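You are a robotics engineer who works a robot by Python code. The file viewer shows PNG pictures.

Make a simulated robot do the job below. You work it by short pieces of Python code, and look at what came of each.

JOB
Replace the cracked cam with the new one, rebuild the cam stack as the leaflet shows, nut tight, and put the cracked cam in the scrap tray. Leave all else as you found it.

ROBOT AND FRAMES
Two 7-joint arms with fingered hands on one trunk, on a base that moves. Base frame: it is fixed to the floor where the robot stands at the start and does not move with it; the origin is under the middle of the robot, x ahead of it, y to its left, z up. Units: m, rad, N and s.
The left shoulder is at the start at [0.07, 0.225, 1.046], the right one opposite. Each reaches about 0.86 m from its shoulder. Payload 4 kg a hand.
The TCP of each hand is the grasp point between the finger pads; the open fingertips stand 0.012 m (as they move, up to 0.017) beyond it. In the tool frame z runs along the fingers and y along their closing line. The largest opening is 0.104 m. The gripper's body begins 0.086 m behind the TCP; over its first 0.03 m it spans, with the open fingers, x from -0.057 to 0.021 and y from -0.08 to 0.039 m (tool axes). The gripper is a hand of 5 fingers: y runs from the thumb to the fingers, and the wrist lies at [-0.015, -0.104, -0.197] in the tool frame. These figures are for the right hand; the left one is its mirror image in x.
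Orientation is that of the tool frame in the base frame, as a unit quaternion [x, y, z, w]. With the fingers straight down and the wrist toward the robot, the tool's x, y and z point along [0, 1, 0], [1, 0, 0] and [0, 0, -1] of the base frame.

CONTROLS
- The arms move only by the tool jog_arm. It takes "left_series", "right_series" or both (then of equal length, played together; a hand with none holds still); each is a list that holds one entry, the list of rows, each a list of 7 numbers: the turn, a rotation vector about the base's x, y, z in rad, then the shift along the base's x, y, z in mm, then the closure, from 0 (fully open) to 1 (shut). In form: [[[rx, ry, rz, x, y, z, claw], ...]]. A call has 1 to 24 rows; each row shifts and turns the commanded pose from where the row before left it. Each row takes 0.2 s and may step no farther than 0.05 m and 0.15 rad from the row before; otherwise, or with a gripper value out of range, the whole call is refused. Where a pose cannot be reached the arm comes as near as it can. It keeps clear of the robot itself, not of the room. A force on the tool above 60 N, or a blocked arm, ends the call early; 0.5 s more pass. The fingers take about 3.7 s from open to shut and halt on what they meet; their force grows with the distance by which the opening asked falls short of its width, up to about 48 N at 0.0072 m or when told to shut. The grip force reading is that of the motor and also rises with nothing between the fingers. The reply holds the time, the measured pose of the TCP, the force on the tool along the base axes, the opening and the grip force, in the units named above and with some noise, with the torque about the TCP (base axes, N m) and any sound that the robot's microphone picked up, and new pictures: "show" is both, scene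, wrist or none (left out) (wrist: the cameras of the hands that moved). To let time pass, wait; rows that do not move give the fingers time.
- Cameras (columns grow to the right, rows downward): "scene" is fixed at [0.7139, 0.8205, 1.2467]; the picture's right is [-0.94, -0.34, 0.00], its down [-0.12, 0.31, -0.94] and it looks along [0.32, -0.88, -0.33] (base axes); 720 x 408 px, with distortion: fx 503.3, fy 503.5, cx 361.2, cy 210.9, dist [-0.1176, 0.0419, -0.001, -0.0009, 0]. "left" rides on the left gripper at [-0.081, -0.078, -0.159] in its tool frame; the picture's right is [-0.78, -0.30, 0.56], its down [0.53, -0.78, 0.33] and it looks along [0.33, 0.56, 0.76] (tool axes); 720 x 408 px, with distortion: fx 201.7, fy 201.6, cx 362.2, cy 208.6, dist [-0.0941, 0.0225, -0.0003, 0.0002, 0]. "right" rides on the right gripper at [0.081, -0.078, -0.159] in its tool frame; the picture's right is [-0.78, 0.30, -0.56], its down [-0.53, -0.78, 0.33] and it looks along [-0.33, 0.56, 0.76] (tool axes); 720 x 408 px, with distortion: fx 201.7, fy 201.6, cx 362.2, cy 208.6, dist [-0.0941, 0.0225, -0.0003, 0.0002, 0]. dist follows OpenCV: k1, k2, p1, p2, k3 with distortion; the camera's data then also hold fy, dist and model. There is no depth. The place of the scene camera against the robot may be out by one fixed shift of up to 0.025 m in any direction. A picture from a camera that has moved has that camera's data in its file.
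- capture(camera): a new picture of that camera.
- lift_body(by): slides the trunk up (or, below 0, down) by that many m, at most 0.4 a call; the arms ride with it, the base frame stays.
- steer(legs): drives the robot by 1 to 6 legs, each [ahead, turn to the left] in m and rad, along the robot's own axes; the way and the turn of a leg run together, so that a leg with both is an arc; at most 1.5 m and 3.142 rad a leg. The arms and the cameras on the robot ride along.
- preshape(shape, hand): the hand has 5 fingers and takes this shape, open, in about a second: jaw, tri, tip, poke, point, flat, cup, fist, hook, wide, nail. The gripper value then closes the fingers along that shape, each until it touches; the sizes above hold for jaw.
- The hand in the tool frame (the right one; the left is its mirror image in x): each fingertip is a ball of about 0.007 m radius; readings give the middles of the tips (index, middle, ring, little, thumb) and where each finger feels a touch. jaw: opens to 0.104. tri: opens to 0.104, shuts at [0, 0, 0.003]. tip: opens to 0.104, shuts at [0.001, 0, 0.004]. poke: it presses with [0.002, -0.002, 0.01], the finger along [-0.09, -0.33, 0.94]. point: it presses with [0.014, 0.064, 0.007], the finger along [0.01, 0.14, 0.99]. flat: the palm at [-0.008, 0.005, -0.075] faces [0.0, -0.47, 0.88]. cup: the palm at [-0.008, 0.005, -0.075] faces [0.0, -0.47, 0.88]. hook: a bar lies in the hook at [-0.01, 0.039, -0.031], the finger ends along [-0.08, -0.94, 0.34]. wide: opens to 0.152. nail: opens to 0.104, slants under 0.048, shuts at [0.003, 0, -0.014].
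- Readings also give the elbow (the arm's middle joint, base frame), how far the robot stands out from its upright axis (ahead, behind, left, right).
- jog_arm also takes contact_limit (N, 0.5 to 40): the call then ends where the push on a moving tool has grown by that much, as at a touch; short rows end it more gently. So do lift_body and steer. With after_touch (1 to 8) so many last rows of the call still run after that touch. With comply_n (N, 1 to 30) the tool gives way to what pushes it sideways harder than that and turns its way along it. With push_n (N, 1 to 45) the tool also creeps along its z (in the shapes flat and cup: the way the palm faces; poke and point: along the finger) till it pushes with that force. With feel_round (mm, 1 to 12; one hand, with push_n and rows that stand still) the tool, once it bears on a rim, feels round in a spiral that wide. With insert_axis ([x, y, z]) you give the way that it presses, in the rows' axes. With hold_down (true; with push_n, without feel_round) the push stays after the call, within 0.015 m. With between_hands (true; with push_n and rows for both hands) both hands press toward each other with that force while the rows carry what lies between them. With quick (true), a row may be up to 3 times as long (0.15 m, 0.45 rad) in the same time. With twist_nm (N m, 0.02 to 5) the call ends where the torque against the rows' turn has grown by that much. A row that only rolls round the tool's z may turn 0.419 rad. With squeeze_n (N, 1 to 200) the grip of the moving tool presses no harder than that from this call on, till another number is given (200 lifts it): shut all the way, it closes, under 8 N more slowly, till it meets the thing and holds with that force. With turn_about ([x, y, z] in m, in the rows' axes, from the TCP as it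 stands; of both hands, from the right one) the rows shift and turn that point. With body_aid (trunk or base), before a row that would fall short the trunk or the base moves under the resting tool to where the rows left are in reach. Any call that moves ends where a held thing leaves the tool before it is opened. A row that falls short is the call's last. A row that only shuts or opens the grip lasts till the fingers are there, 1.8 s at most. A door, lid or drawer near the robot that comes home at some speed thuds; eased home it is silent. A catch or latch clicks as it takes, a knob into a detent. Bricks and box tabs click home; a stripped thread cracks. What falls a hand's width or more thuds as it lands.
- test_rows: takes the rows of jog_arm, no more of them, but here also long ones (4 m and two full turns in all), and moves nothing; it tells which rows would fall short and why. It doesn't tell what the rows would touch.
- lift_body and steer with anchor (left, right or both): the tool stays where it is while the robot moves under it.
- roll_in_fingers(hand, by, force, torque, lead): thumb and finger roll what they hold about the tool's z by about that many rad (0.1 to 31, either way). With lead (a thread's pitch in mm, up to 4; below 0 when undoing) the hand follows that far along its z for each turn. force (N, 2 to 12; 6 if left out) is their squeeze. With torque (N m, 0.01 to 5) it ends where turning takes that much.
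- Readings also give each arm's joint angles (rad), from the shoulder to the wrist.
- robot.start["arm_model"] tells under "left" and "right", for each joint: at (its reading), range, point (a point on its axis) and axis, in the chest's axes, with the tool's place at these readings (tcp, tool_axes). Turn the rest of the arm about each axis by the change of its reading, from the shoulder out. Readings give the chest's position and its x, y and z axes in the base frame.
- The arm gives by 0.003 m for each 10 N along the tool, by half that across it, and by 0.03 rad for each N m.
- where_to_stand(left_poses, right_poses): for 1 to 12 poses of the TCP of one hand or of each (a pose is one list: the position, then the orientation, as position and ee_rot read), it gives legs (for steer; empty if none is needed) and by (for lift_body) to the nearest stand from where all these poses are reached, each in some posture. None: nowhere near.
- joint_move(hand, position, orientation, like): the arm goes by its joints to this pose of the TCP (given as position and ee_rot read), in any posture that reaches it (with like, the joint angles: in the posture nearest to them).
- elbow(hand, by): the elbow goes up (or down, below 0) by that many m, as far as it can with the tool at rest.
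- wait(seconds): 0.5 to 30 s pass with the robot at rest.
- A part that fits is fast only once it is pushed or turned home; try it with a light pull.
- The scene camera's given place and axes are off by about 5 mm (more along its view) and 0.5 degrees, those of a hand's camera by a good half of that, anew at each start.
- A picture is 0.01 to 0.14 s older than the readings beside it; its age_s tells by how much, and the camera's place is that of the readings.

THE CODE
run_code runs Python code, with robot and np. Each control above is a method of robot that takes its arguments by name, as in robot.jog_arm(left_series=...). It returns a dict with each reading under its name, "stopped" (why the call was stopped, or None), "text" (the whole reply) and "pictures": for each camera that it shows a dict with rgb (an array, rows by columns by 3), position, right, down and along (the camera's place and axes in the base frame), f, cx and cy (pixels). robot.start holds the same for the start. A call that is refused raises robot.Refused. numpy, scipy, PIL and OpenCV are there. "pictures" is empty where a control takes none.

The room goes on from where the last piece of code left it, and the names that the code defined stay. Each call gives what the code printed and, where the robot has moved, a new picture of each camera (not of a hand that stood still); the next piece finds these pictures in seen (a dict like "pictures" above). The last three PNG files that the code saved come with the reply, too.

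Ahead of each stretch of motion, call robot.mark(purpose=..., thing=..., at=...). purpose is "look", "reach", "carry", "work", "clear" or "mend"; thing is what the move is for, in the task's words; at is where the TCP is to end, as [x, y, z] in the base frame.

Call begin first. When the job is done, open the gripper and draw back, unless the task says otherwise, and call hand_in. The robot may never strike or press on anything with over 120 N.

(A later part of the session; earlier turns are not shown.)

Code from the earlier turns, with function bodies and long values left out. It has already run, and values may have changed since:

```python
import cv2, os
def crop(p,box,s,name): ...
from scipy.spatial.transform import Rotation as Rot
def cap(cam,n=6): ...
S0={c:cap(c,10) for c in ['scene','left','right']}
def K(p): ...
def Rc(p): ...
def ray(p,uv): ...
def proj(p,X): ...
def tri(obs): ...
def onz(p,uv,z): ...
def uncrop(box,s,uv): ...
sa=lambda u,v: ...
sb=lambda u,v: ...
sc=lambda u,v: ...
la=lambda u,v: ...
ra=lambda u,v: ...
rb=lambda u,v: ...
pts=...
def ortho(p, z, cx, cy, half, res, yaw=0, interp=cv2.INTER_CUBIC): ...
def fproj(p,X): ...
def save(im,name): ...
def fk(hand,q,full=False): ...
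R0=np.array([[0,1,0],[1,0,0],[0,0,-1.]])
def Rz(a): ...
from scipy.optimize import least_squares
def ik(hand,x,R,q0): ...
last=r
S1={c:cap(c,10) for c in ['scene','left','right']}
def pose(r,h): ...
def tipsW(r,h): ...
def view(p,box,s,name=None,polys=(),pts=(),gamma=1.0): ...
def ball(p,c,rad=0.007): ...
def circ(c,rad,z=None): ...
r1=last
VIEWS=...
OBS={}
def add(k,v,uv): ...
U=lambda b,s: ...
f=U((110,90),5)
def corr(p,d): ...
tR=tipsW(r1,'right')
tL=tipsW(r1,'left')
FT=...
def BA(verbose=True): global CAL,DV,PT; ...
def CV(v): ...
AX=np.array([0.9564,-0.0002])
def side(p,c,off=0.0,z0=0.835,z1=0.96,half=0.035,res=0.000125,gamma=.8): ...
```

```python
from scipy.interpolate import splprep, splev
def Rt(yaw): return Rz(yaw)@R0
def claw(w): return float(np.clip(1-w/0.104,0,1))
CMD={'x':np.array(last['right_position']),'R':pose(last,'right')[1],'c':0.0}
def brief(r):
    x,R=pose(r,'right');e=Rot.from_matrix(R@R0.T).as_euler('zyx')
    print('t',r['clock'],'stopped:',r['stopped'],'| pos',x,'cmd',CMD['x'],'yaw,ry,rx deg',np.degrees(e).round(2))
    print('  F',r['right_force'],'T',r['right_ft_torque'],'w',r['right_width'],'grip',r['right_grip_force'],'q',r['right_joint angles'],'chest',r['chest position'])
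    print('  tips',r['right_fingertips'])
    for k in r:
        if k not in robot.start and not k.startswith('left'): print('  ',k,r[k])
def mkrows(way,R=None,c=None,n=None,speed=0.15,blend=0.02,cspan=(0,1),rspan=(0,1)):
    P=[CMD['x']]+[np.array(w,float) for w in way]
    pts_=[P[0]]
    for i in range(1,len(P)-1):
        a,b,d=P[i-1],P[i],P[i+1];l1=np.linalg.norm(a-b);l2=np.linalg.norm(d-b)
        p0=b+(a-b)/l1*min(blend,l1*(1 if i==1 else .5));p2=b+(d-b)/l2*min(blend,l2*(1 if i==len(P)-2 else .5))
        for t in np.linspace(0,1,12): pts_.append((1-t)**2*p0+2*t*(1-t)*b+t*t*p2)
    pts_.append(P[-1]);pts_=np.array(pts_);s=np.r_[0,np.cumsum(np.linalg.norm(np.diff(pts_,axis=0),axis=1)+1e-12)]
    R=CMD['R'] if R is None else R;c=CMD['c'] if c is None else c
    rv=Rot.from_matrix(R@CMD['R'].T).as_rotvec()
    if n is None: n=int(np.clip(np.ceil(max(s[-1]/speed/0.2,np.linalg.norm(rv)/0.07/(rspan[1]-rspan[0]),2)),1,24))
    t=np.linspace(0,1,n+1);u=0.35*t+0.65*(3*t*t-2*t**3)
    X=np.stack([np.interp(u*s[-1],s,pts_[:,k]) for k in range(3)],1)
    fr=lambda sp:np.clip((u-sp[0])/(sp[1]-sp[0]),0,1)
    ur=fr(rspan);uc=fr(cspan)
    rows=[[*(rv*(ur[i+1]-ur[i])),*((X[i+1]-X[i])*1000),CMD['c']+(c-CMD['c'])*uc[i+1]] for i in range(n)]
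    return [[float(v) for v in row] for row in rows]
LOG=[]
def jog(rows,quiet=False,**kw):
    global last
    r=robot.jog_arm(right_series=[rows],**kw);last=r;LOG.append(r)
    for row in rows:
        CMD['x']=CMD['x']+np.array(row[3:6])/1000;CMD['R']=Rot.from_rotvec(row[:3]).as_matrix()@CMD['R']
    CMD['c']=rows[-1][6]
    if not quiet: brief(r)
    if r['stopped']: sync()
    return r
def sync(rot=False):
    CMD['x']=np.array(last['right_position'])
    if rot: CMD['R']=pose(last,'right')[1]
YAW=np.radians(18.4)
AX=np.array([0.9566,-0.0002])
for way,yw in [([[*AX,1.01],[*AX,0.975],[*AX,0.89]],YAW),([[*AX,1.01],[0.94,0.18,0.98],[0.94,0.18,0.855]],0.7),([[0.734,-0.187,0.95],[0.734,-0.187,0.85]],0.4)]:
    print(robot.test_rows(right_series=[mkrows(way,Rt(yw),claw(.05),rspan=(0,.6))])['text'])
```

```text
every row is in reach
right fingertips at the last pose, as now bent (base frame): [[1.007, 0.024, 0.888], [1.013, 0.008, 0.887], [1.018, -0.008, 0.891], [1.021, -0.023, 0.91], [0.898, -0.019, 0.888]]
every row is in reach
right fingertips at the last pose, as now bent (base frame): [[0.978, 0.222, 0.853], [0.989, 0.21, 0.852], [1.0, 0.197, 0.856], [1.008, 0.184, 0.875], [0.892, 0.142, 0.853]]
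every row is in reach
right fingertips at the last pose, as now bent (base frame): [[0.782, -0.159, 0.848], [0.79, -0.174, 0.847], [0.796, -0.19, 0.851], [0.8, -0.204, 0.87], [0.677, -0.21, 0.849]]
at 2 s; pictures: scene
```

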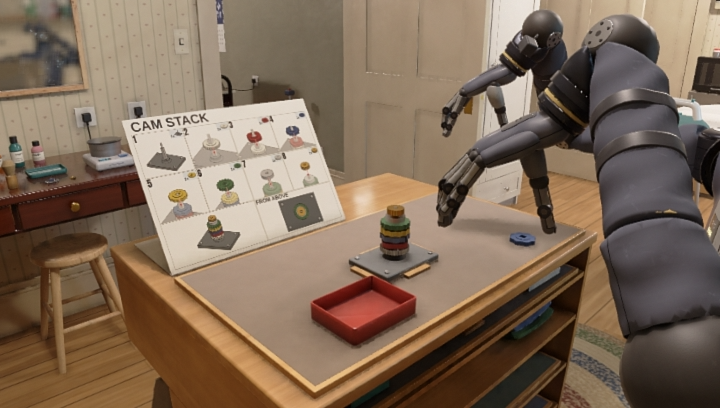

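```python
robot.mark(purpose="reach",thing="nut",at=[*AX,0.946])
last=robot.preshape(shape='tip',hand='right');brief(last)
sync(True)
r=jog(mkrows([[*AX,1.02],[*AX,0.972]],Rt(YAW),claw(0.05),speed=0.12,blend=0.04,rspan=(0,.85)),show='both')
print(r['text'])
x,R=pose(r,'right');p=r['pictures']['right'];print(R.T@(p['position']-x),(Rc(p)@R).ravel())
S2={c:cap(c,8) for c in ['scene','left','right']};r2=r
```

```text
t 2.8 stopped: None | pos [ 0.8381 -0.1741  1.0605] cmd [ 0.8421 -0.174   1.0597] yaw,ry,rx deg [-0.08  0.08 -0.08]
  F [0.3, -0.7, -0.5] T [0.01, -0.01, 0.0] w 0.1035 grip 0.2 q [1.52, 0.607, -0.78, 1.859, 1.084, -2.011, 0.911] chest [0.3083, -0.0002, 1.0453]
  tips [[0.0, 0.0576, 0.0032], [-0.0089, -0.0034, -0.0461], [-0.0251, -0.0073, -0.0529], [-0.0368, -0.0092, -0.0563], [0.0006, -0.0589, 0.0024]]
t 6.1 stopped: None | pos [ 0.9576 -0.0005  0.9723] cmd [ 0.9566 -0.0002  0.972 ] yaw,ry,rx deg [18.3  -0.19 -0.13]
  F [0.0, -0.2, -0.7] T [-0.02, -0.01, -0.03] w 0.05 grip 0.0 q [1.56, 0.241, -1.152, 1.319, 1.031, -1.468, 0.667] chest [0.3081, -0.0001, 1.0452]
  tips [[-0.0008, 0.0319, 0.0047], [-0.0088, -0.0042, -0.0472], [-0.0244, -0.0071, -0.0548], [-0.0362, -0.0069, -0.0622], [-0.0002, -0.0324, 0.0028]]
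   right joints allow a turn about the tool's z of [1.571, -1.396]
clock: 6.1
left_position: [0.7539, 0.2339, 1.0389]
left_ee_rot: [0.707, 0.707, 0.0, -0.001]
left_force: [-0.9, 0.1, 0.5]
left_ft_torque: [-0.02, -0.01, -0.02]
left_width: 0.1036
left_grip_force: 0.1
left_shape: jaw
left_fingertips: [[-0.0058, 0.058, 0.0034], [0.0109, 0.0594, 0.0043], [0.0276, 0.06, 0.0004], [0.043, 0.0568, -0.0186], [0.0, -0.0587, 0.0017]]
left_joint angles: [1.443, 0.909, -0.67, 2.178, 1.318, -2.011, 1.004]
left_elbow: [0.5927, 0.4782, 1.0344]
right_position: [0.9576, -0.0005, 0.9723]
right_ee_rot: [0.586, 0.811, 0.0, 0.002]
right_force: [0.0, -0.2, -0.7]
right_ft_torque: [-0.02, -0.01, -0.03]
right_width: 0.05
right_grip_force: 0.0
right_shape: tip
right_fingertips: [[-0.0008, 0.0319, 0.0047], [-0.0088, -0.0042, -0.0472], [-0.0244, -0.0071, -0.0548], [-0.0362, -0.0069, -0.0622], [-0.0002, -0.0324, 0.0028]]
right_joint angles: [1.56, 0.241, -1.152, 1.319, 1.031, -1.468, 0.667]
right_elbow: [0.7044, -0.2861, 1.0514]
right joints allow a turn about the tool's z of: [1.571, -1.396]
trunk travel left (down, up): [-0.541, 0.399]
robot x, y, heading: [0.3125, 0.0002, -0.003]
stands out: [0.7, 0.27, 0.557, 0.363]
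chest position: [0.3081, -0.0001, 1.0452]
chest axes: [[1.0, -0.0013, -0.0002], [0.0013, 1.0, -0.0001], [0.0002, 0.0001, 1.0]]
[ 0.0803 -0.078  -0.1592] [-0.7785  0.2951 -0.554  -0.5331 -0.7768  0.3353 -0.3314  0.5563  0.762 ]
at 6 s; pictures: scene, right, left
```

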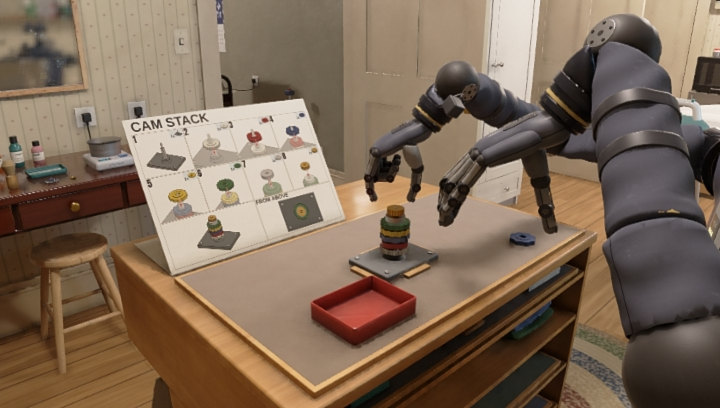

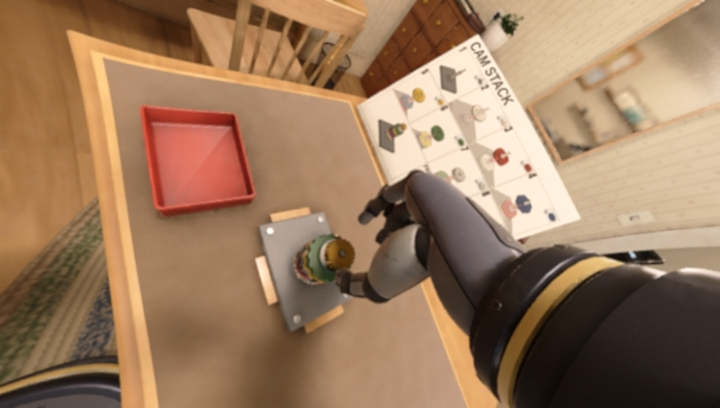

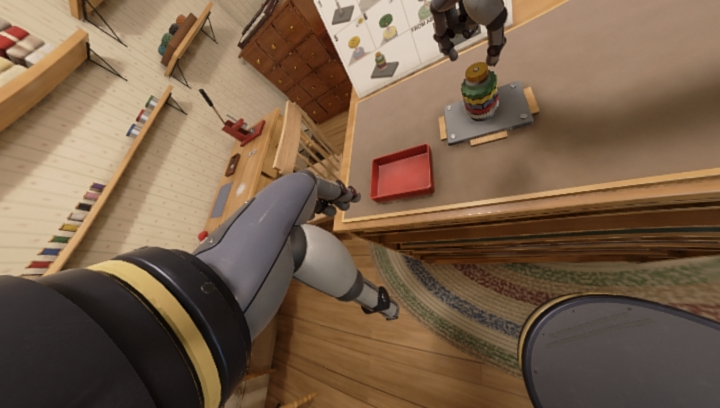

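```python
def C(S,c): return corr(S[c],CAL[c])
def stackpolys():
    return [circ([*AX,0.947],0.0155),circ([*AX,0.933],0.0175),circ([*AX,0.9225],0.0265),np.array([PT[k] for k in ['pl_nl','pl_nr','pl_fr','pl_fl','pl_nl']])]
scr=lambda:[PT[k] for k in PT if k.startswith('screw')]
T=tipsW(r2,'right')[[0,4]]
for c,box,s,n in [('right',(250,190,400,340),7,'a.png'),('left',(425,25,550,150),8,'b.png'),('scene',(340,165,450,290),8,'c.png')]:
    p=C(S2,c);view(p,box,s,n,stackpolys()+[ball(p,t) for t in T],scr(),gamma=.8)
print(S2['left']['position'],S2['left']['along'],S2['right']['position'],r2['pictures']['right']['position'])
```

```text
[0.6763 0.1546 1.1992] [ 0.5552  0.3329 -0.7623] [0.8578 0.0516 1.1311] [0.8578 0.0516 1.1311]
at 6 s; pictures: a.png, b.png, c.png
```

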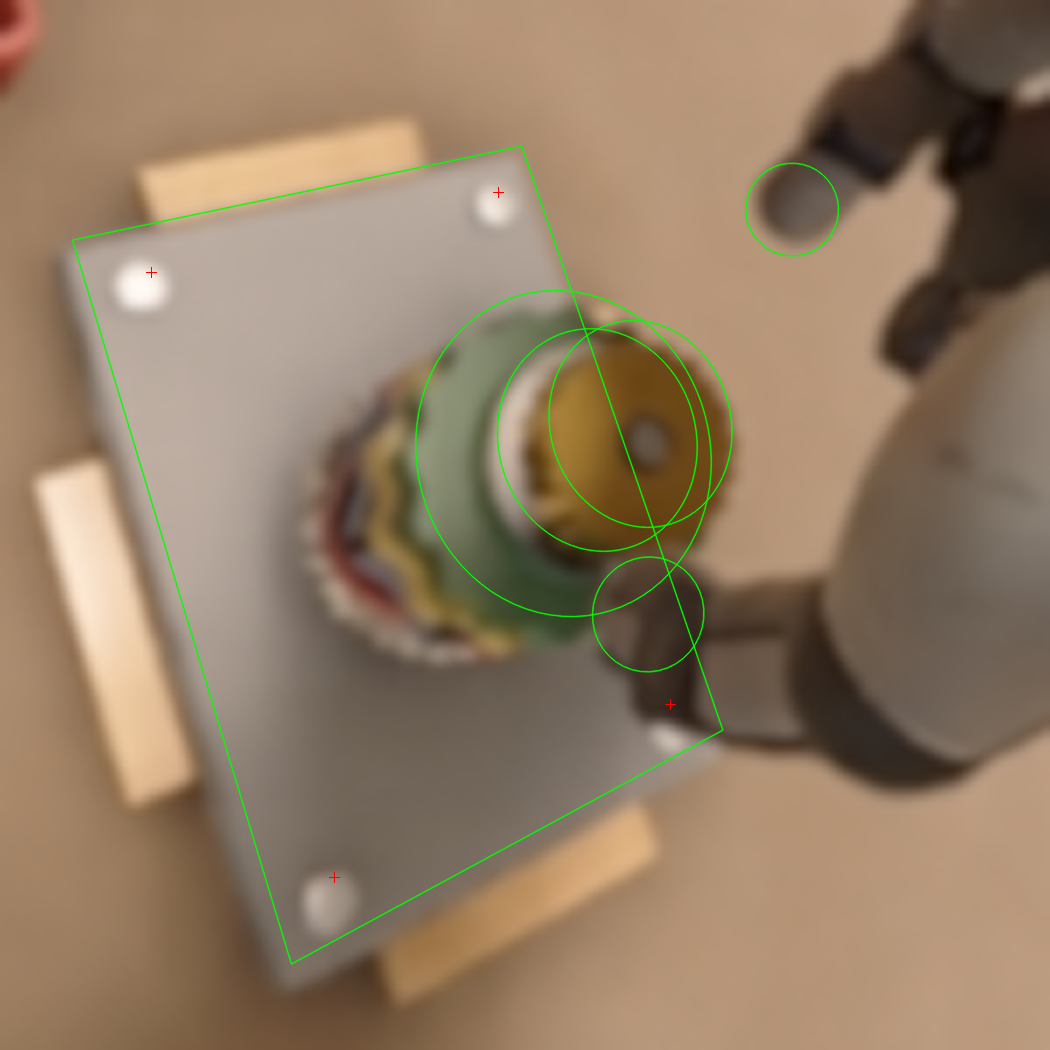

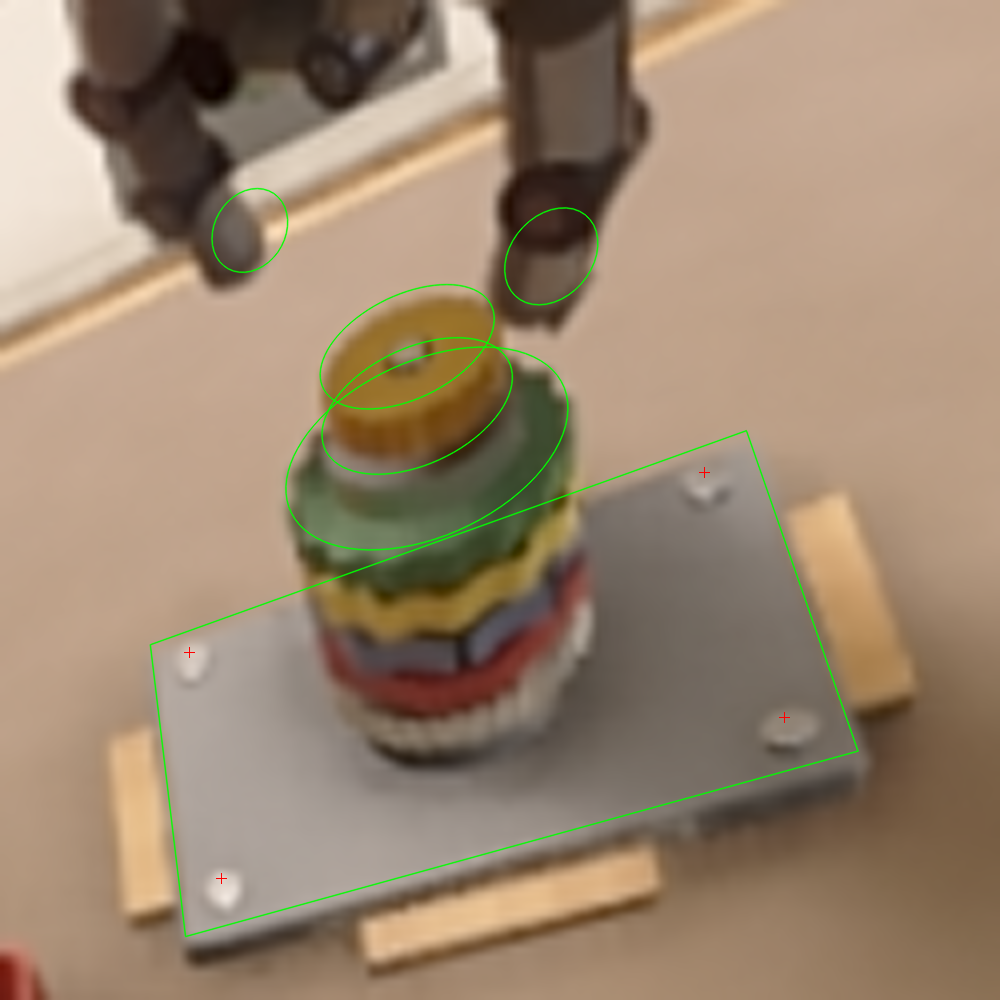

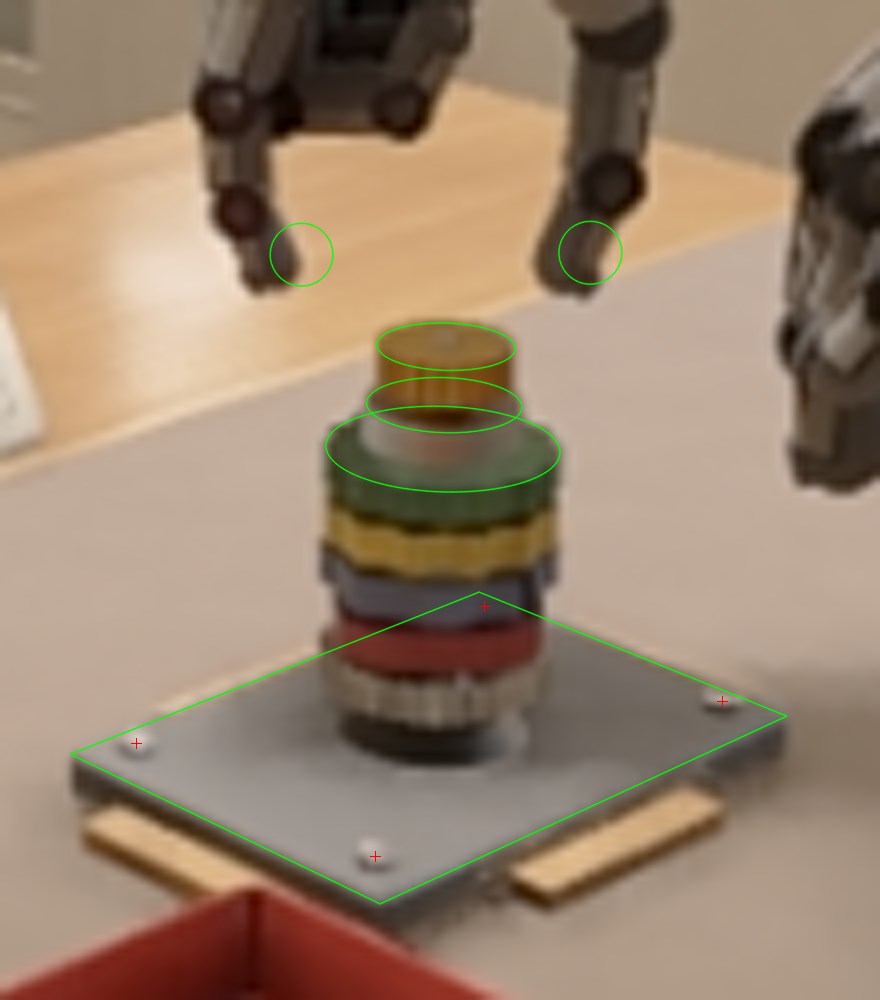

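```python
MP={'right':np.array([0.081,-0.078,-0.159]),'left':np.array([-0.081,-0.078,-0.159])}
def orth(M): U_,_,V_=np.linalg.svd(np.array(M,float));return U_@V_
MR={'right':orth([[-0.7766,0.2958,-0.5562],[-0.5346,-0.7768,0.3330],[-0.3335,0.5559,0.7614]]),'left':orth([[-0.7766,-0.2958,0.5562],[0.5346,-0.7768,0.3330],[0.3335,0.5559,0.7614]])}
def at(p,h,x,R):
    q=dict(p);q['position']=np.array(x)+R@MP[h];q['right'],q['down'],q['along']=MR[h]@R.T;return q
for r_ in [robot.start,r1,r2]:
    for h in ['left','right']:
        x,R=fk(h,r_[h+'_joint angles']);print(h,np.array(r_[h+'_position'])-x,np.degrees(Rot.from_matrix(R@R0.T).as_euler('zyx')))
CH=np.array([0.3090,-0.0001,1.0456]);CHR=Rz(0.0010)
def fkw(r,h):
    x,R=fk(h,r[h+'_joint angles']);return CH+CHR@x,CHR@R
print(fkw(r2,'right')[0])
for h,n in [('left','l'),('right','r')]:
    x,R=fk(h,robot.start[h+'_joint angles']);VIEWS[n+'0']=(at(S0[h],h,x+[0,0,1.0458],R),h)
    VIEWS[n+'1']=(at(S1[h],h,*fkw(r1,h)),h)
VIEWS['l2']=(at(S2['left'],'left',*fkw(r2,'left')),'left')
xr=np.array([0.9571,-0.0003,0.9721]);Rr=Rt(YAW)
VIEWS['r2']=(at(S2['right'],'right',xr,Rr),'right')
f=U((250,190),7)
for k,uv in dict(nuttop=(647,443),screw_fl=(495,205),screw_nl=(142,286),screw_nr=(330,902),pl_nl=(66,250),pl_nr=(283,990),pl_fl=(520,150)).items(): add(k,'r2',f(*uv))
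T2=xr+np.array(r2['right_fingertips'])@Rr.T
x,R=fkw(r1,'right');tR=x+np.array(r1['right_fingertips'])@R.T
x,R=fkw(r1,'left');tL=x+np.array(r1['left_fingertips'])@R.T
FT=[('r1',tR[1],uncrop((310,170),7,(485,251)),1.),('r1',tR[2],uncrop((310,170),7,(574,289)),1.),('r1',tR[0],uncrop((310,170),7,(404,189)),1.),('r1',tR[4],uncrop((310,170),7,(162,966)),2.),
('l1',tL[1],uncrop((300,170),7,(311,254)),1.),('l1',tL[2],uncrop((300,170),7,(215,291)),1.),('l1',tL[0],uncrop((300,170),7,(388,197)),1.),('l1',tL[4],uncrop((300,170),7,(635,977)),2.),
('s',tR[0],uncrop((425,90),7,(143,306)),1.),('s',tL[4],uncrop((425,90),7,(866,962)),2.),
('r2',T2[0],f(800,201),.7),('r2',T2[4],f(652,610),1.5),
('s',T2[0],uncrop((340,165),8,(271,262)),.5),('s',T2[4],uncrop((340,165),8,(569,258)),.5),
('l2',T2[0],uncrop((425,25),8,(229,245)),.7),('l2',T2[4],uncrop((425,25),8,(540,274)),.7)]
f=U((425,25),8)
for k,uv in dict(nuttop=(408,353),screw_fl=(190,661),screw_nl=(224,889),screw_nr=(789,728),screw_fr=(705,485)).items(): add(k,'l2',f(*uv))
view(S2['right'],(370,25,590,235),5,'a.png');view(S2['right'],(130,95,270,225),7,'b.png');
```

```text
left [ 0.0003 -0.0007  1.0457] [ 0.0351  0.029  -0.0389]
right [-0.0002  0.0003  1.047 ] [ 0.0012  0.0643 -0.0265]
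left [ 0.3125 -0.0006  1.044 ] [ 0.1058  0.1746 -0.0304]
right [ 0.3124 -0.0012  1.0451] [ 0.0012  0.0643 -0.0265]
left [ 0.3092 -0.0008  1.045 ] [0.0262 0.1194 0.031 ]
right [ 0.3083 -0.0002  1.0462] [18.2659 -0.1868 -0.0505]
[0.9583 0.0002 0.9717]
at 6 s; pictures: a.png, b.png
```

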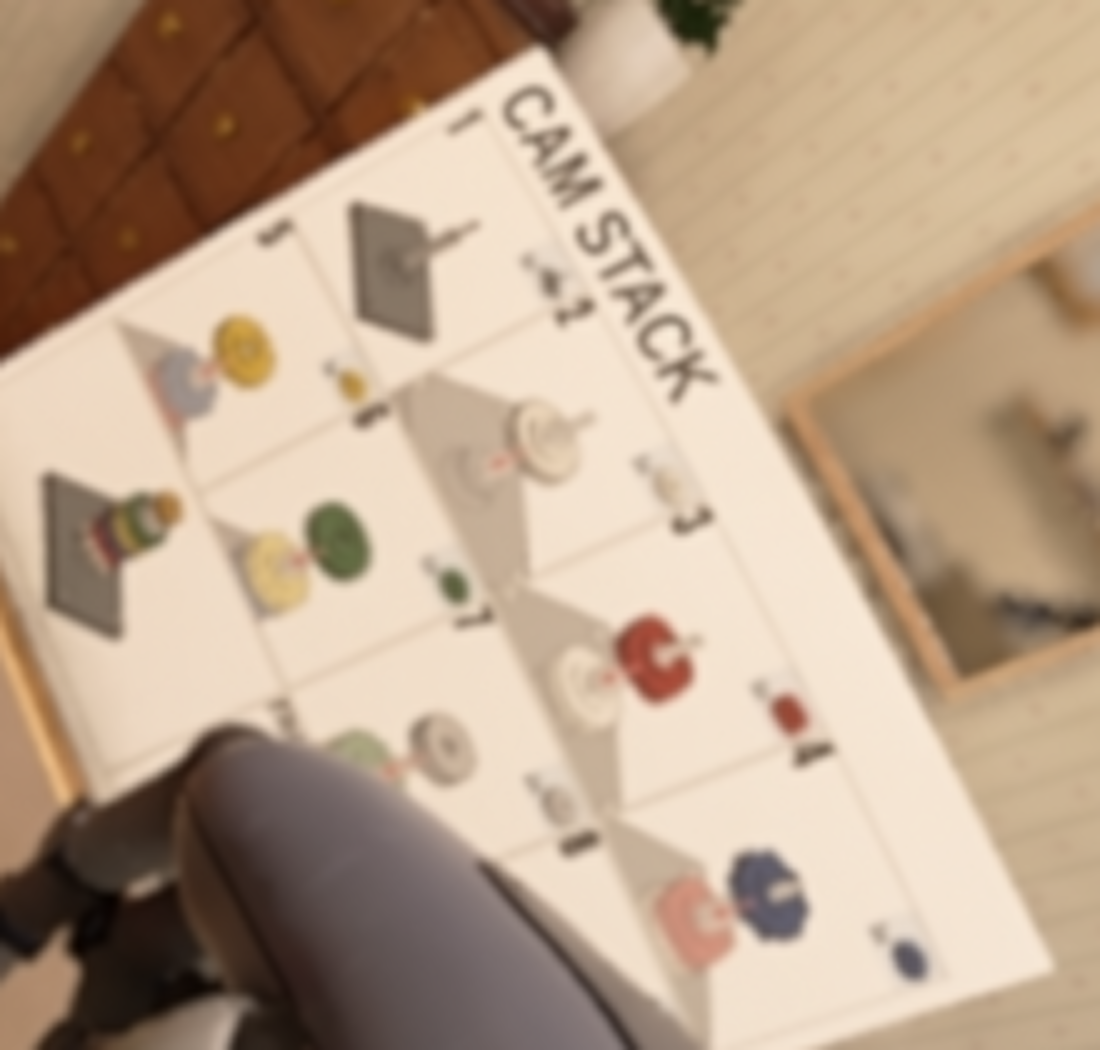

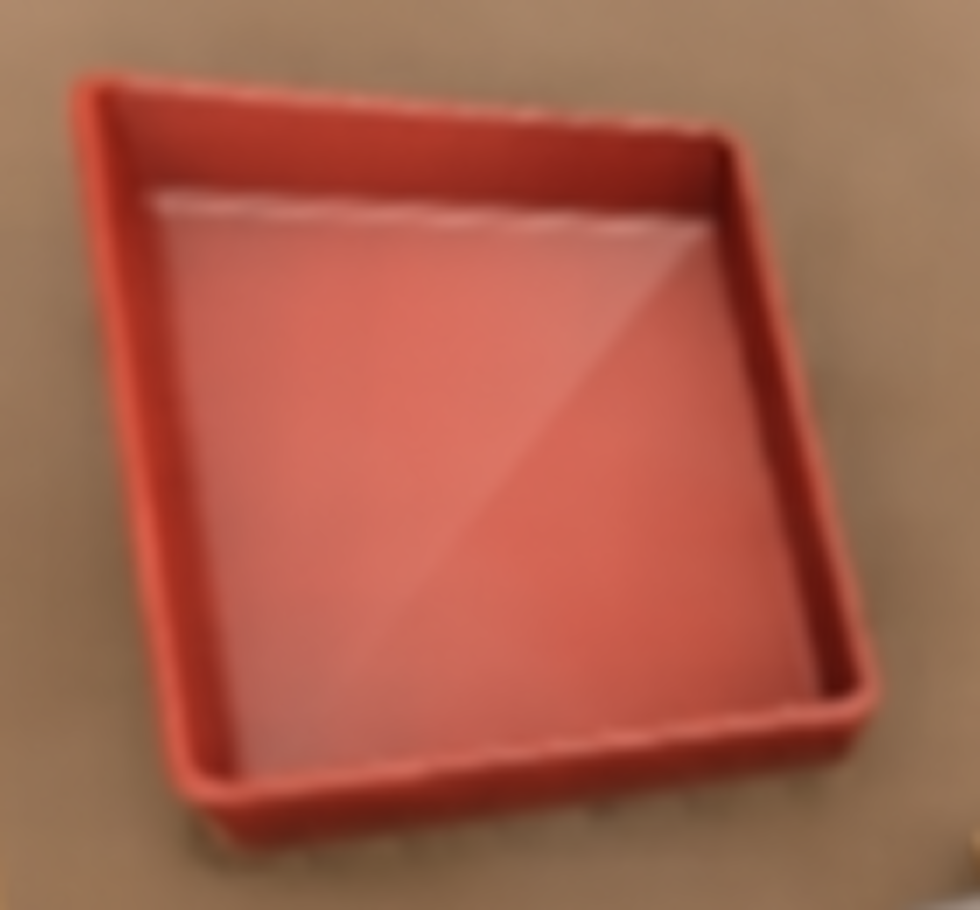

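```python
f=U((370,25),5)
for k,uv in dict(lf_y=(243,351),lf_g=(338,541),lf_p1=(43,472),lf_p2=(122,642),lf_corner=(1056,968),lf_b=(768,896),lf_r=(655,658)).items(): add(k,'r2',f(*uv))
f=U((130,95),7)
for k,uv in dict(tray_nl=(90,84),tray_fl=(735,135),tray_fr=(868,703),tray_nr=(192,790)).items(): add(k,'r2',f(*uv))
BA()
print(np.mean(scr(),0))
```

```text
scene [-0.0008 -0.0096  0.0069 -0.0109  0.0006 -0.0053]
left [-0.0012  0.0007  0.0015 -0.0001  0.0051  0.0053]
right [ 0.0016  0.0011  0.0001 -0.0002  0.0055  0.0005]
s [-0.     -0.      0.     -0.0003  0.     -0.0002]
l0 [-0.0001  0.0002  0.0002 -0.0011 -0.0015 -0.0005]
r0 [ 0.0003 -0.0003 -0.0001  0.0005 -0.0001  0.0001]
l1 [-0.      0.     -0.0001 -0.      0.0016  0.0013]
r1 [ 0.0001  0.0002  0.0002 -0.0037 -0.0007 -0.0003]
l2 [ 0.     -0.0002 -0.0001  0.0011  0.0003 -0.0002]
r2 [-0.0004  0.0001 -0.0001  0.0011  0.0014  0.0002]
nuttop [0.9505 0.0004 0.9511]
newhole [ 0.7302 -0.1848  0.8548]
screw_nl [0.9429 0.0691 0.8581]
screw_nr [ 0.8909 -0.0345  0.8582]
screw_fl [1.0107 0.0355 0.8583]
screw_fr [ 0.9585 -0.0678  0.858 ]
tray_nl [0.9257 0.2702 0.8703]
tray_nr [0.8692 0.1582 0.8705]
tray_fr [0.9542 0.1164 0.8708]
tray_fl [1.0113 0.2284 0.8703]
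pl_nl [0.9377 0.0834 0.8547]
pl_nr [ 0.8762 -0.0394  0.8545]
pl_fr [ 0.964  -0.0827  0.8551]
pl_fl [1.0259 0.04   0.855 ]
lf_c [ 1.194  -0.1064  0.875 ]
lf_y [1.3481 0.0982 0.9563]
lf_g [1.3031 0.0082 0.9565]
lf_tl [ 1.2295 -0.0717  0.9045]
lf_bl [ 1.2004 -0.0567  0.8453]
lf_br [ 1.158  -0.1425  0.8456]
lf_p1 [1.3002 0.1178 0.8668]
lf_p2 [1.2606 0.0327 0.8676]
lf_tr [ 1.1878 -0.1567  0.9049]
lf_n [ 1.2148 -0.1727  0.9585]
lf_corner [ 1.2585 -0.26    1.0959]
lf_b [ 1.2527 -0.1918  1.0322]
lf_r [ 1.2974 -0.1017  1.0324]
s {'nuttop': [0.1, 0.2], 'newhole': [0.0, -0.0], 'screw_nl': [0.5, 0.2], 'screw_nr': [0.0, -0.1], 'screw_fl': [0.0, 0.2], 'tray_nl': [-0.0, -0.4], 'tray_nr': [0.2, 0.3], 'tray_fr': [0.2, 0.4], 'tray_fl': [-0.9, -0.4], 'pl_nl': [-0.7, -0.9], 'pl_nr': [0.0, -0.5], 'pl_fl': [-0.7, -0.1], 'lf_c': [0.1, -0.0], 'lf_y': [0.1, 0.3], 'lf_g': [0.1, 0.0], 'lf_tl': [0.0, 0.3], 'lf_bl': [-0.1, -0.0], 'lf_br': [-0.1, -0.1], 'lf_tr': [-0.0, -0.1], 'lf_n': [-0.1, -0.1], 'lf_corner': [-0.0, 0.1], 'lf_b': [0.0, -0.1], 'lf_r': [-0.0, -0.1]}
l0 {'nuttop': [-0.8, 0.2], 'newhole': [-0.0, 0.0], 'screw_nl': [0.1, -0.1], 'screw_nr': [0.0, 0.4], 'screw_fl': [0.1, -0.0], 'screw_fr': [0.1, 0.5], 'tray_nl': [-0.2, 1.0], 'tray_nr': [0.3, -1.2], 'tray_fr': [0.5, -0.5], 'tray_fl': [-0.0, -0.0], 'lf_c': [-0.2, -0.1], 'lf_br': [0.3, -0.1], 'lf_p1': [-0.2, 0.1], 'lf_p2': [-0.2, -0.0]}
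r0 {'nuttop': [0.4, -0.4], 'newhole': [-0.0, -0.0], 'screw_nr': [0.5, 0.1], 'screw_fr': [-0.0, -0.3], 'tray_nl': [-0.3, -0.2], 'tray_nr': [0.0, -0.6], 'tray_fr': [0.3, 0.9], 'tray_fl': [0.1, 0.1], 'lf_c': [0.0, 0.1], 'lf_g': [0.0, -0.0], 'lf_tl': [0.1, -0.0], 'lf_bl': [-0.4, -0.0], 'lf_br': [-0.1, 0.0], 'lf_p1': [-0.2, 0.2], 'lf_tr': [0.1, 0.3], 'lf_n': [0.0, -0.1], 'lf_corner': [-0.2, -0.2], 'lf_b': [-0.1, 0.0], 'lf_r': [0.0, 0.0]}
l1 {'nuttop': [0.0, -0.3], 'screw_nl': [0.2, -0.1], 'screw_nr': [0.0, -0.2], 'screw_fl': [0.1, -0.0], 'screw_fr': [0.1, -0.1], 'tray_nl': [0.1, -0.0], 'tray_nr': [-1.1, 0.2], 'tray_fr': [-0.4, 0.2], 'tray_fl': [0.3, -0.2], 'pl_nl': [0.1, 0.1], 'pl_nr': [-0.1, -0.0], 'pl_fr': [-0.2, 0.5], 'pl_fl': [0.0, 0.4], 'lf_c': [0.0, 0.3], 'lf_y': [-0.1, 0.0], 'lf_g': [-0.1, 0.1], 'lf_tl': [0.0, -0.3], 'lf_bl': [0.2, -0.1], 'lf_br': [0.0, 0.0], 'lf_p1': [0.0, -0.1], 'lf_p2': [0.1, 0.2]}
r1 {'nuttop': [0.3, 0.0], 'newhole': [0.1, 0.0], 'screw_nl': [0.1, -0.2], 'screw_nr': [0.0, 0.1], 'screw_fr': [-0.1, -0.0], 'tray_nr': [-0.1, -0.1], 'tray_fr': [0.3, -0.0], 'tray_fl': [-0.4, 0.2], 'pl_nl': [0.1, -0.0], 'pl_nr': [-0.1, 0.0], 'pl_fr': [0.6, 0.4], 'lf_c': [0.2, 0.0], 'lf_y': [0.0, -0.1], 'lf_g': [0.2, 0.1], 'lf_tl': [-0.2, -0.1], 'lf_bl': [-0.1, 0.0], 'lf_br': [-0.2, -0.0], 'lf_p1': [-0.2, 0.0], 'lf_tr': [-0.2, -0.1], 'lf_n': [-0.1, 0.2], 'lf_corner': [0.2, 0.1], 'lf_b': [-0.0, 0.3], 'lf_r': [0.0, -0.1]}
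l2 {'nuttop': [0.1, 0.1], 'screw_nl': [-0.2, -0.0], 'screw_nr': [-0.1, -0.0], 'screw_fl': [0.1, -0.0], 'screw_fr': [0.1, -0.3]}
r2 {'nuttop': [-0.2, 0.0], 'screw_nl': [-0.0, -0.1], 'screw_nr': [-0.2, -0.1], 'screw_fl': [0.0, -0.3], 'tray_nl': [0.1, 0.1], 'tray_nr': [0.3, 0.4], 'tray_fr': [-0.2, -0.3], 'tray_fl': [-0.1, -0.1], 'pl_nl': [-0.4, 0.1], 'pl_nr': [0.0, 0.0], 'pl_fl': [-0.0, 0.3], 'lf_y': [0.2, -0.0], 'lf_g': [0.0, -0.1], 'lf_p1': [0.3, -0.0], 'lf_p2': [0.1, -0.0], 'lf_corner': [-0.0, 0.0], 'lf_b': [0.1, -0.2], 'lf_r': [-0.1, 0.1]}
ft [[-1.0, -1.0], [0.2, -0.5], [-0.2, -0.4], [-0.2, -0.9], [-0.7, -0.6], [0.1, 0.4], [-0.6, 0.0], [-1.4, -0.3], [2.0, -0.1], [1.8, 0.3], [0.6, 1.5], [1.6, 0.8], [0.7, 0.2], [-0.2, 0.4], [1.4, 0.1], [-0.1, -0.1]]
[0.9507 0.0006 0.8581]
at 6 s; pictures: none, as the robot has not moved
```

```python
AX=np.array([0.9507,0.0005]);DZ=0.004
robot.mark(purpose="reach",thing="nut",at=[*AX,0.950])
r=jog(mkrows([[0.9502,0.0009,0.962],[0.9502,0.0009,0.950]],None,claw(0.040),n=5)+[[0,0,0,0,0,0,claw(0.040)]]*0)
def shots(n=6,cams=('scene','left','right')): return {c:cap(c,n) for c in cams}
S3=shots();r3=r
def stackpolys():
    return [circ([*AX,0.947+DZ],0.0155),circ([*AX,0.9225+DZ],0.0265)]
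def cams3(S,x=None,R=None):
    x=CMD['x'] if x is None else x;R=CMD['R'] if R is None else R
    out={}
    if 'scene' in S: p=dict(CV('s'));p['rgb']=S['scene']['rgb'];out['scene']=p
    if 'left' in S: p=dict(CV('l2'));p['rgb']=S['left']['rgb'];out['left']=p
    if 'right' in S: out['right']=corr(at(S['right'],'right',x,R),CAL['right'])
    return out
def show3(S,r,polys=(),pts=(),tips=(0,4),boxes=None,gamma=.8):
    x,R=pose(r,'right');P=cams3(S,x,R);T=tipsW(r,'right')[list(tips)]
    B={'right':((280,205,400,325),8),'left':((435,25,535,125),9),'scene':((350,175,440,270),10)}
    if boxes: B.update(boxes)
    for c,n in [('right','a.png'),('left','b.png'),('scene','c.png')]:
        if c in P: view(P[c],*B[c],n,list(polys)+[ball(P[c],t) for t in T],pts,gamma=gamma)
show3(S3,r3,stackpolys(),scr())
```

```text
t 7.4 stopped: None | pos [0.9508 0.0011 0.9499] cmd [0.9502 0.0009 0.95  ] yaw,ry,rx deg [18.39 -0.16  0.03]
  F [-0.5, -0.4, 0.3] T [-0.01, 0.01, 0.01] w 0.0404 grip 0.0 q [1.532, 0.264, -1.189, 1.374, 1.025, -1.44, 0.709] chest [0.3082, -0.0001, 1.0454]
  tips [[0.0001, 0.0266, 0.0041], [-0.0088, -0.0042, -0.0472], [-0.0244, -0.0071, -0.0548], [-0.0354, -0.0076, -0.0601], [0.0002, -0.028, 0.0034]]
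   right joints allow a turn about the tool's z of [1.571, -1.396]
at 7 s; pictures: scene, right, a.png, b.png, c.png
```

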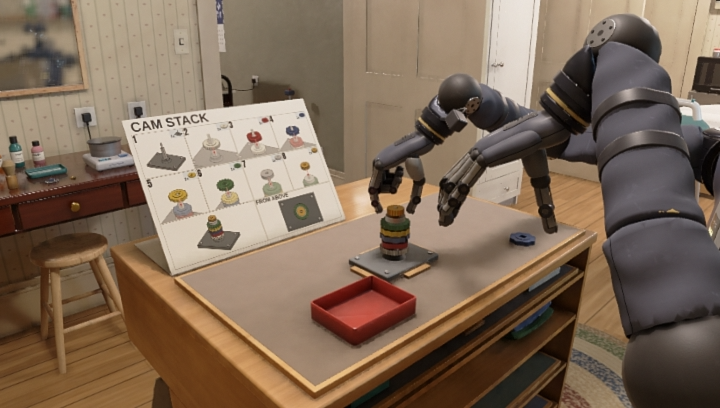

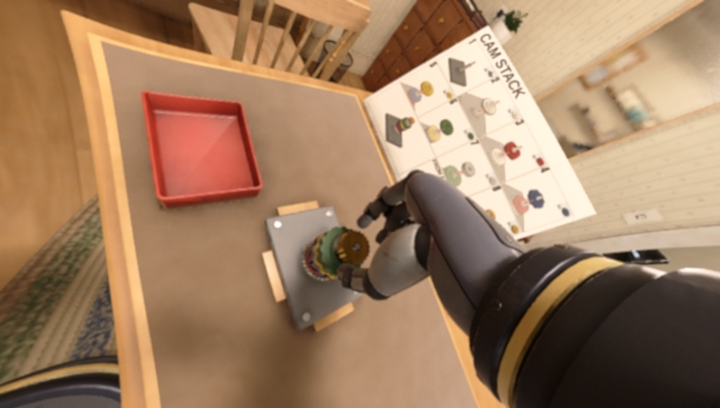

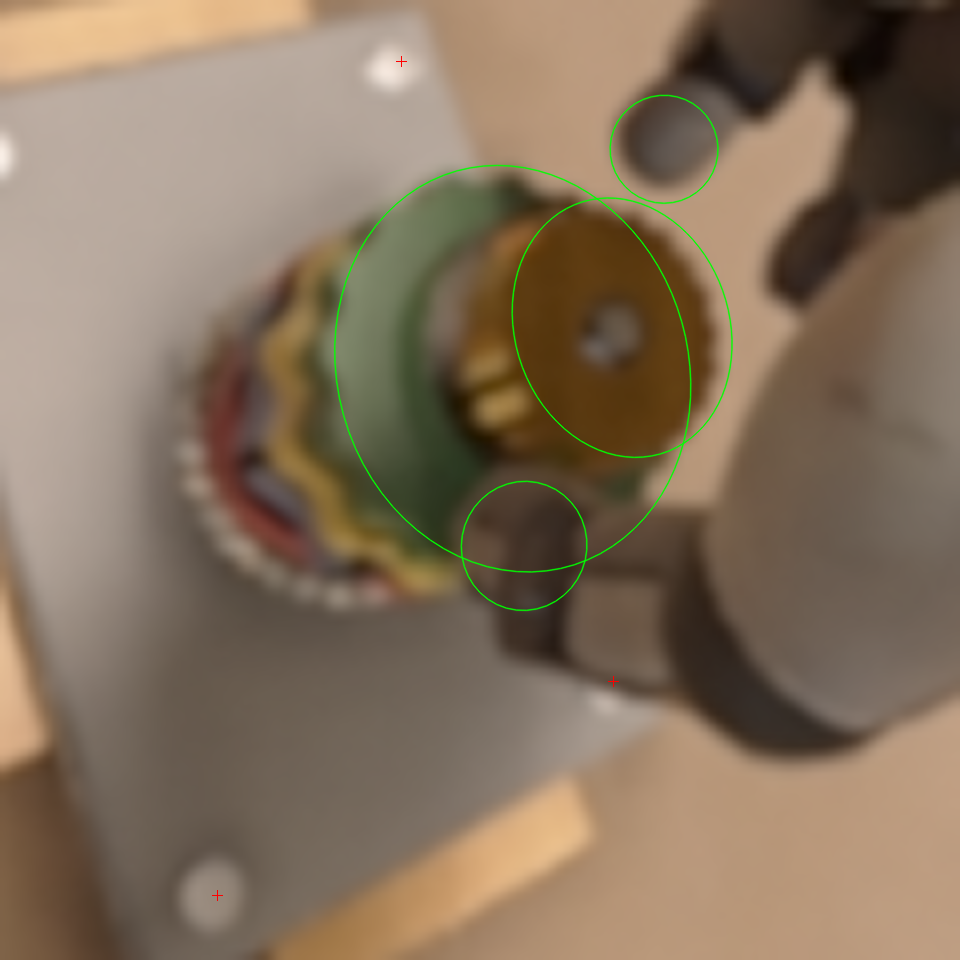

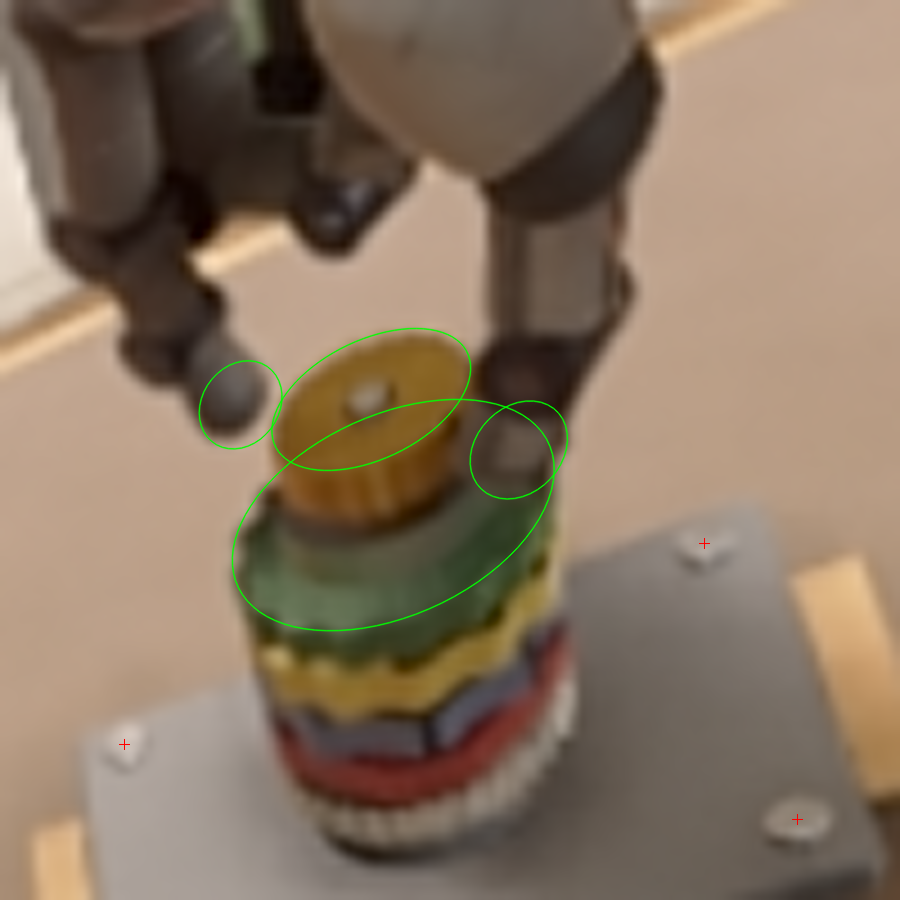

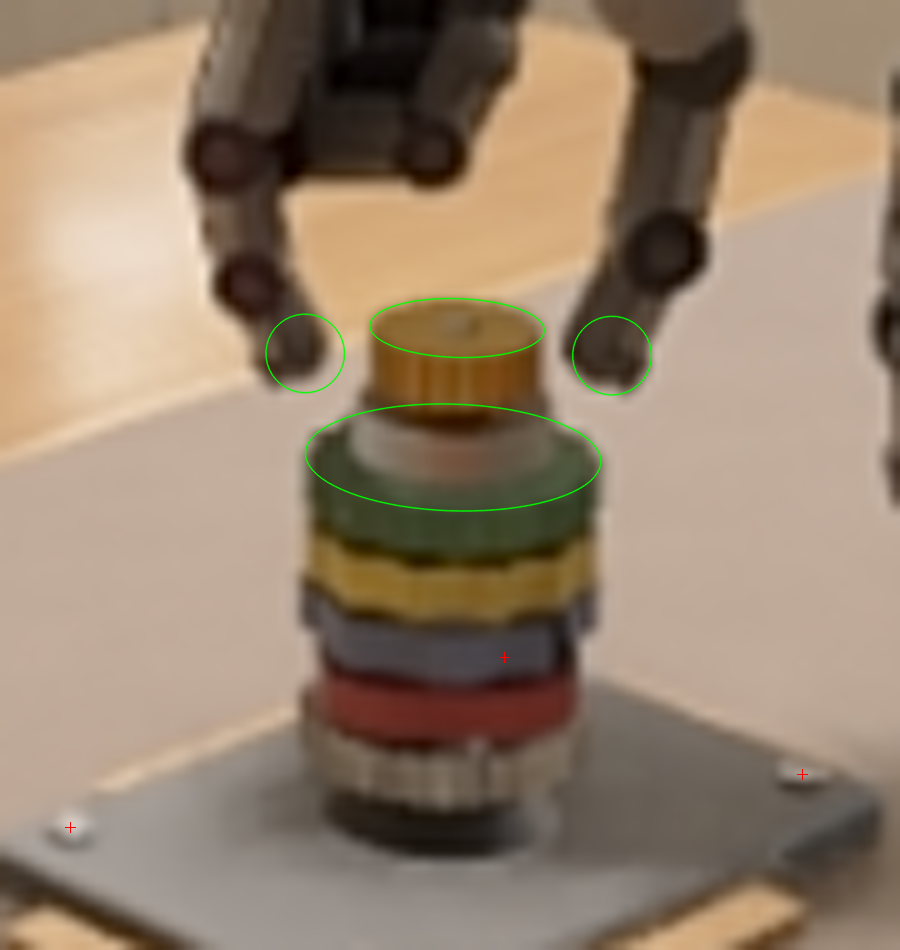

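```python
robot.mark(purpose="work",thing="nut",at=[*AX,0.962])
last=r=robot.roll_in_fingers(hand='right',by=-6.28,force=10,lead=-1.0)
print(r['text'])
S4=shots();r4=r
show3(S4,r4,stackpolys(),scr())
```

```text
clock: 44.9
left_position: [0.7539, 0.2338, 1.0388]
left_ee_rot: [0.707, 0.707, 0.0, -0.001]
left_force: [0.0, -0.2, -0.1]
left_mean force: [-0.16, -0.13, 0.23]
left_ft_torque: [0.0, 0.02, -0.03]
left_width: 0.1036
left_grip_force: 0.1
left_shape: jaw
left_fingertips: [[-0.0058, 0.058, 0.0034], [0.0109, 0.0594, 0.0043], [0.0276, 0.06, 0.0004], [0.043, 0.0568, -0.0186], [0.0, -0.0587, 0.0017]]
left_joint angles: [1.442, 0.909, -0.67, 2.178, 1.318, -2.009, 1.004]
left_elbow: [0.5927, 0.4782, 1.0344]
right_position: [0.9488, 0.0001, 0.9516]
right_ee_rot: [0.104, 0.995, 0.001, -0.002]
right_force: [0.5, -0.4, 0.2]
right_mean force: [-0.2, -0.15, -0.39]
right_ft_torque: [0.02, 0.02, -0.01]
right_width: 0.0361
right_grip_force: 0.1
right_shape: tip
right_fingertips: [[0.0004, 0.0245, 0.0043], [-0.0079, -0.0033, -0.0476], [-0.0247, -0.0074, -0.0577], [-0.0373, -0.0076, -0.0634], [-0.0009, -0.0247, 0.003]]
right_joint angles: [1.442, 0.141, -0.845, 0.963, 1.426, -1.536, -0.634]
right_elbow: [0.7074, -0.2577, 1.0183]
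trunk travel left (down, up): [-0.541, 0.399]
robot x, y, heading: [0.3125, 0.0001, -0.003]
stands out: [0.706, 0.27, 0.557, 0.338]
chest position: [0.3082, -0.0001, 1.0454]
chest axes: [[1.0, -0.0013, -0.0002], [0.0013, 1.0, -0.0001], [0.0002, 0.0001, 1.0]]
fingers rolled: -6.283
strokes: 4
at 45 s; pictures: scene, right, a.png, b.png, c.png
```

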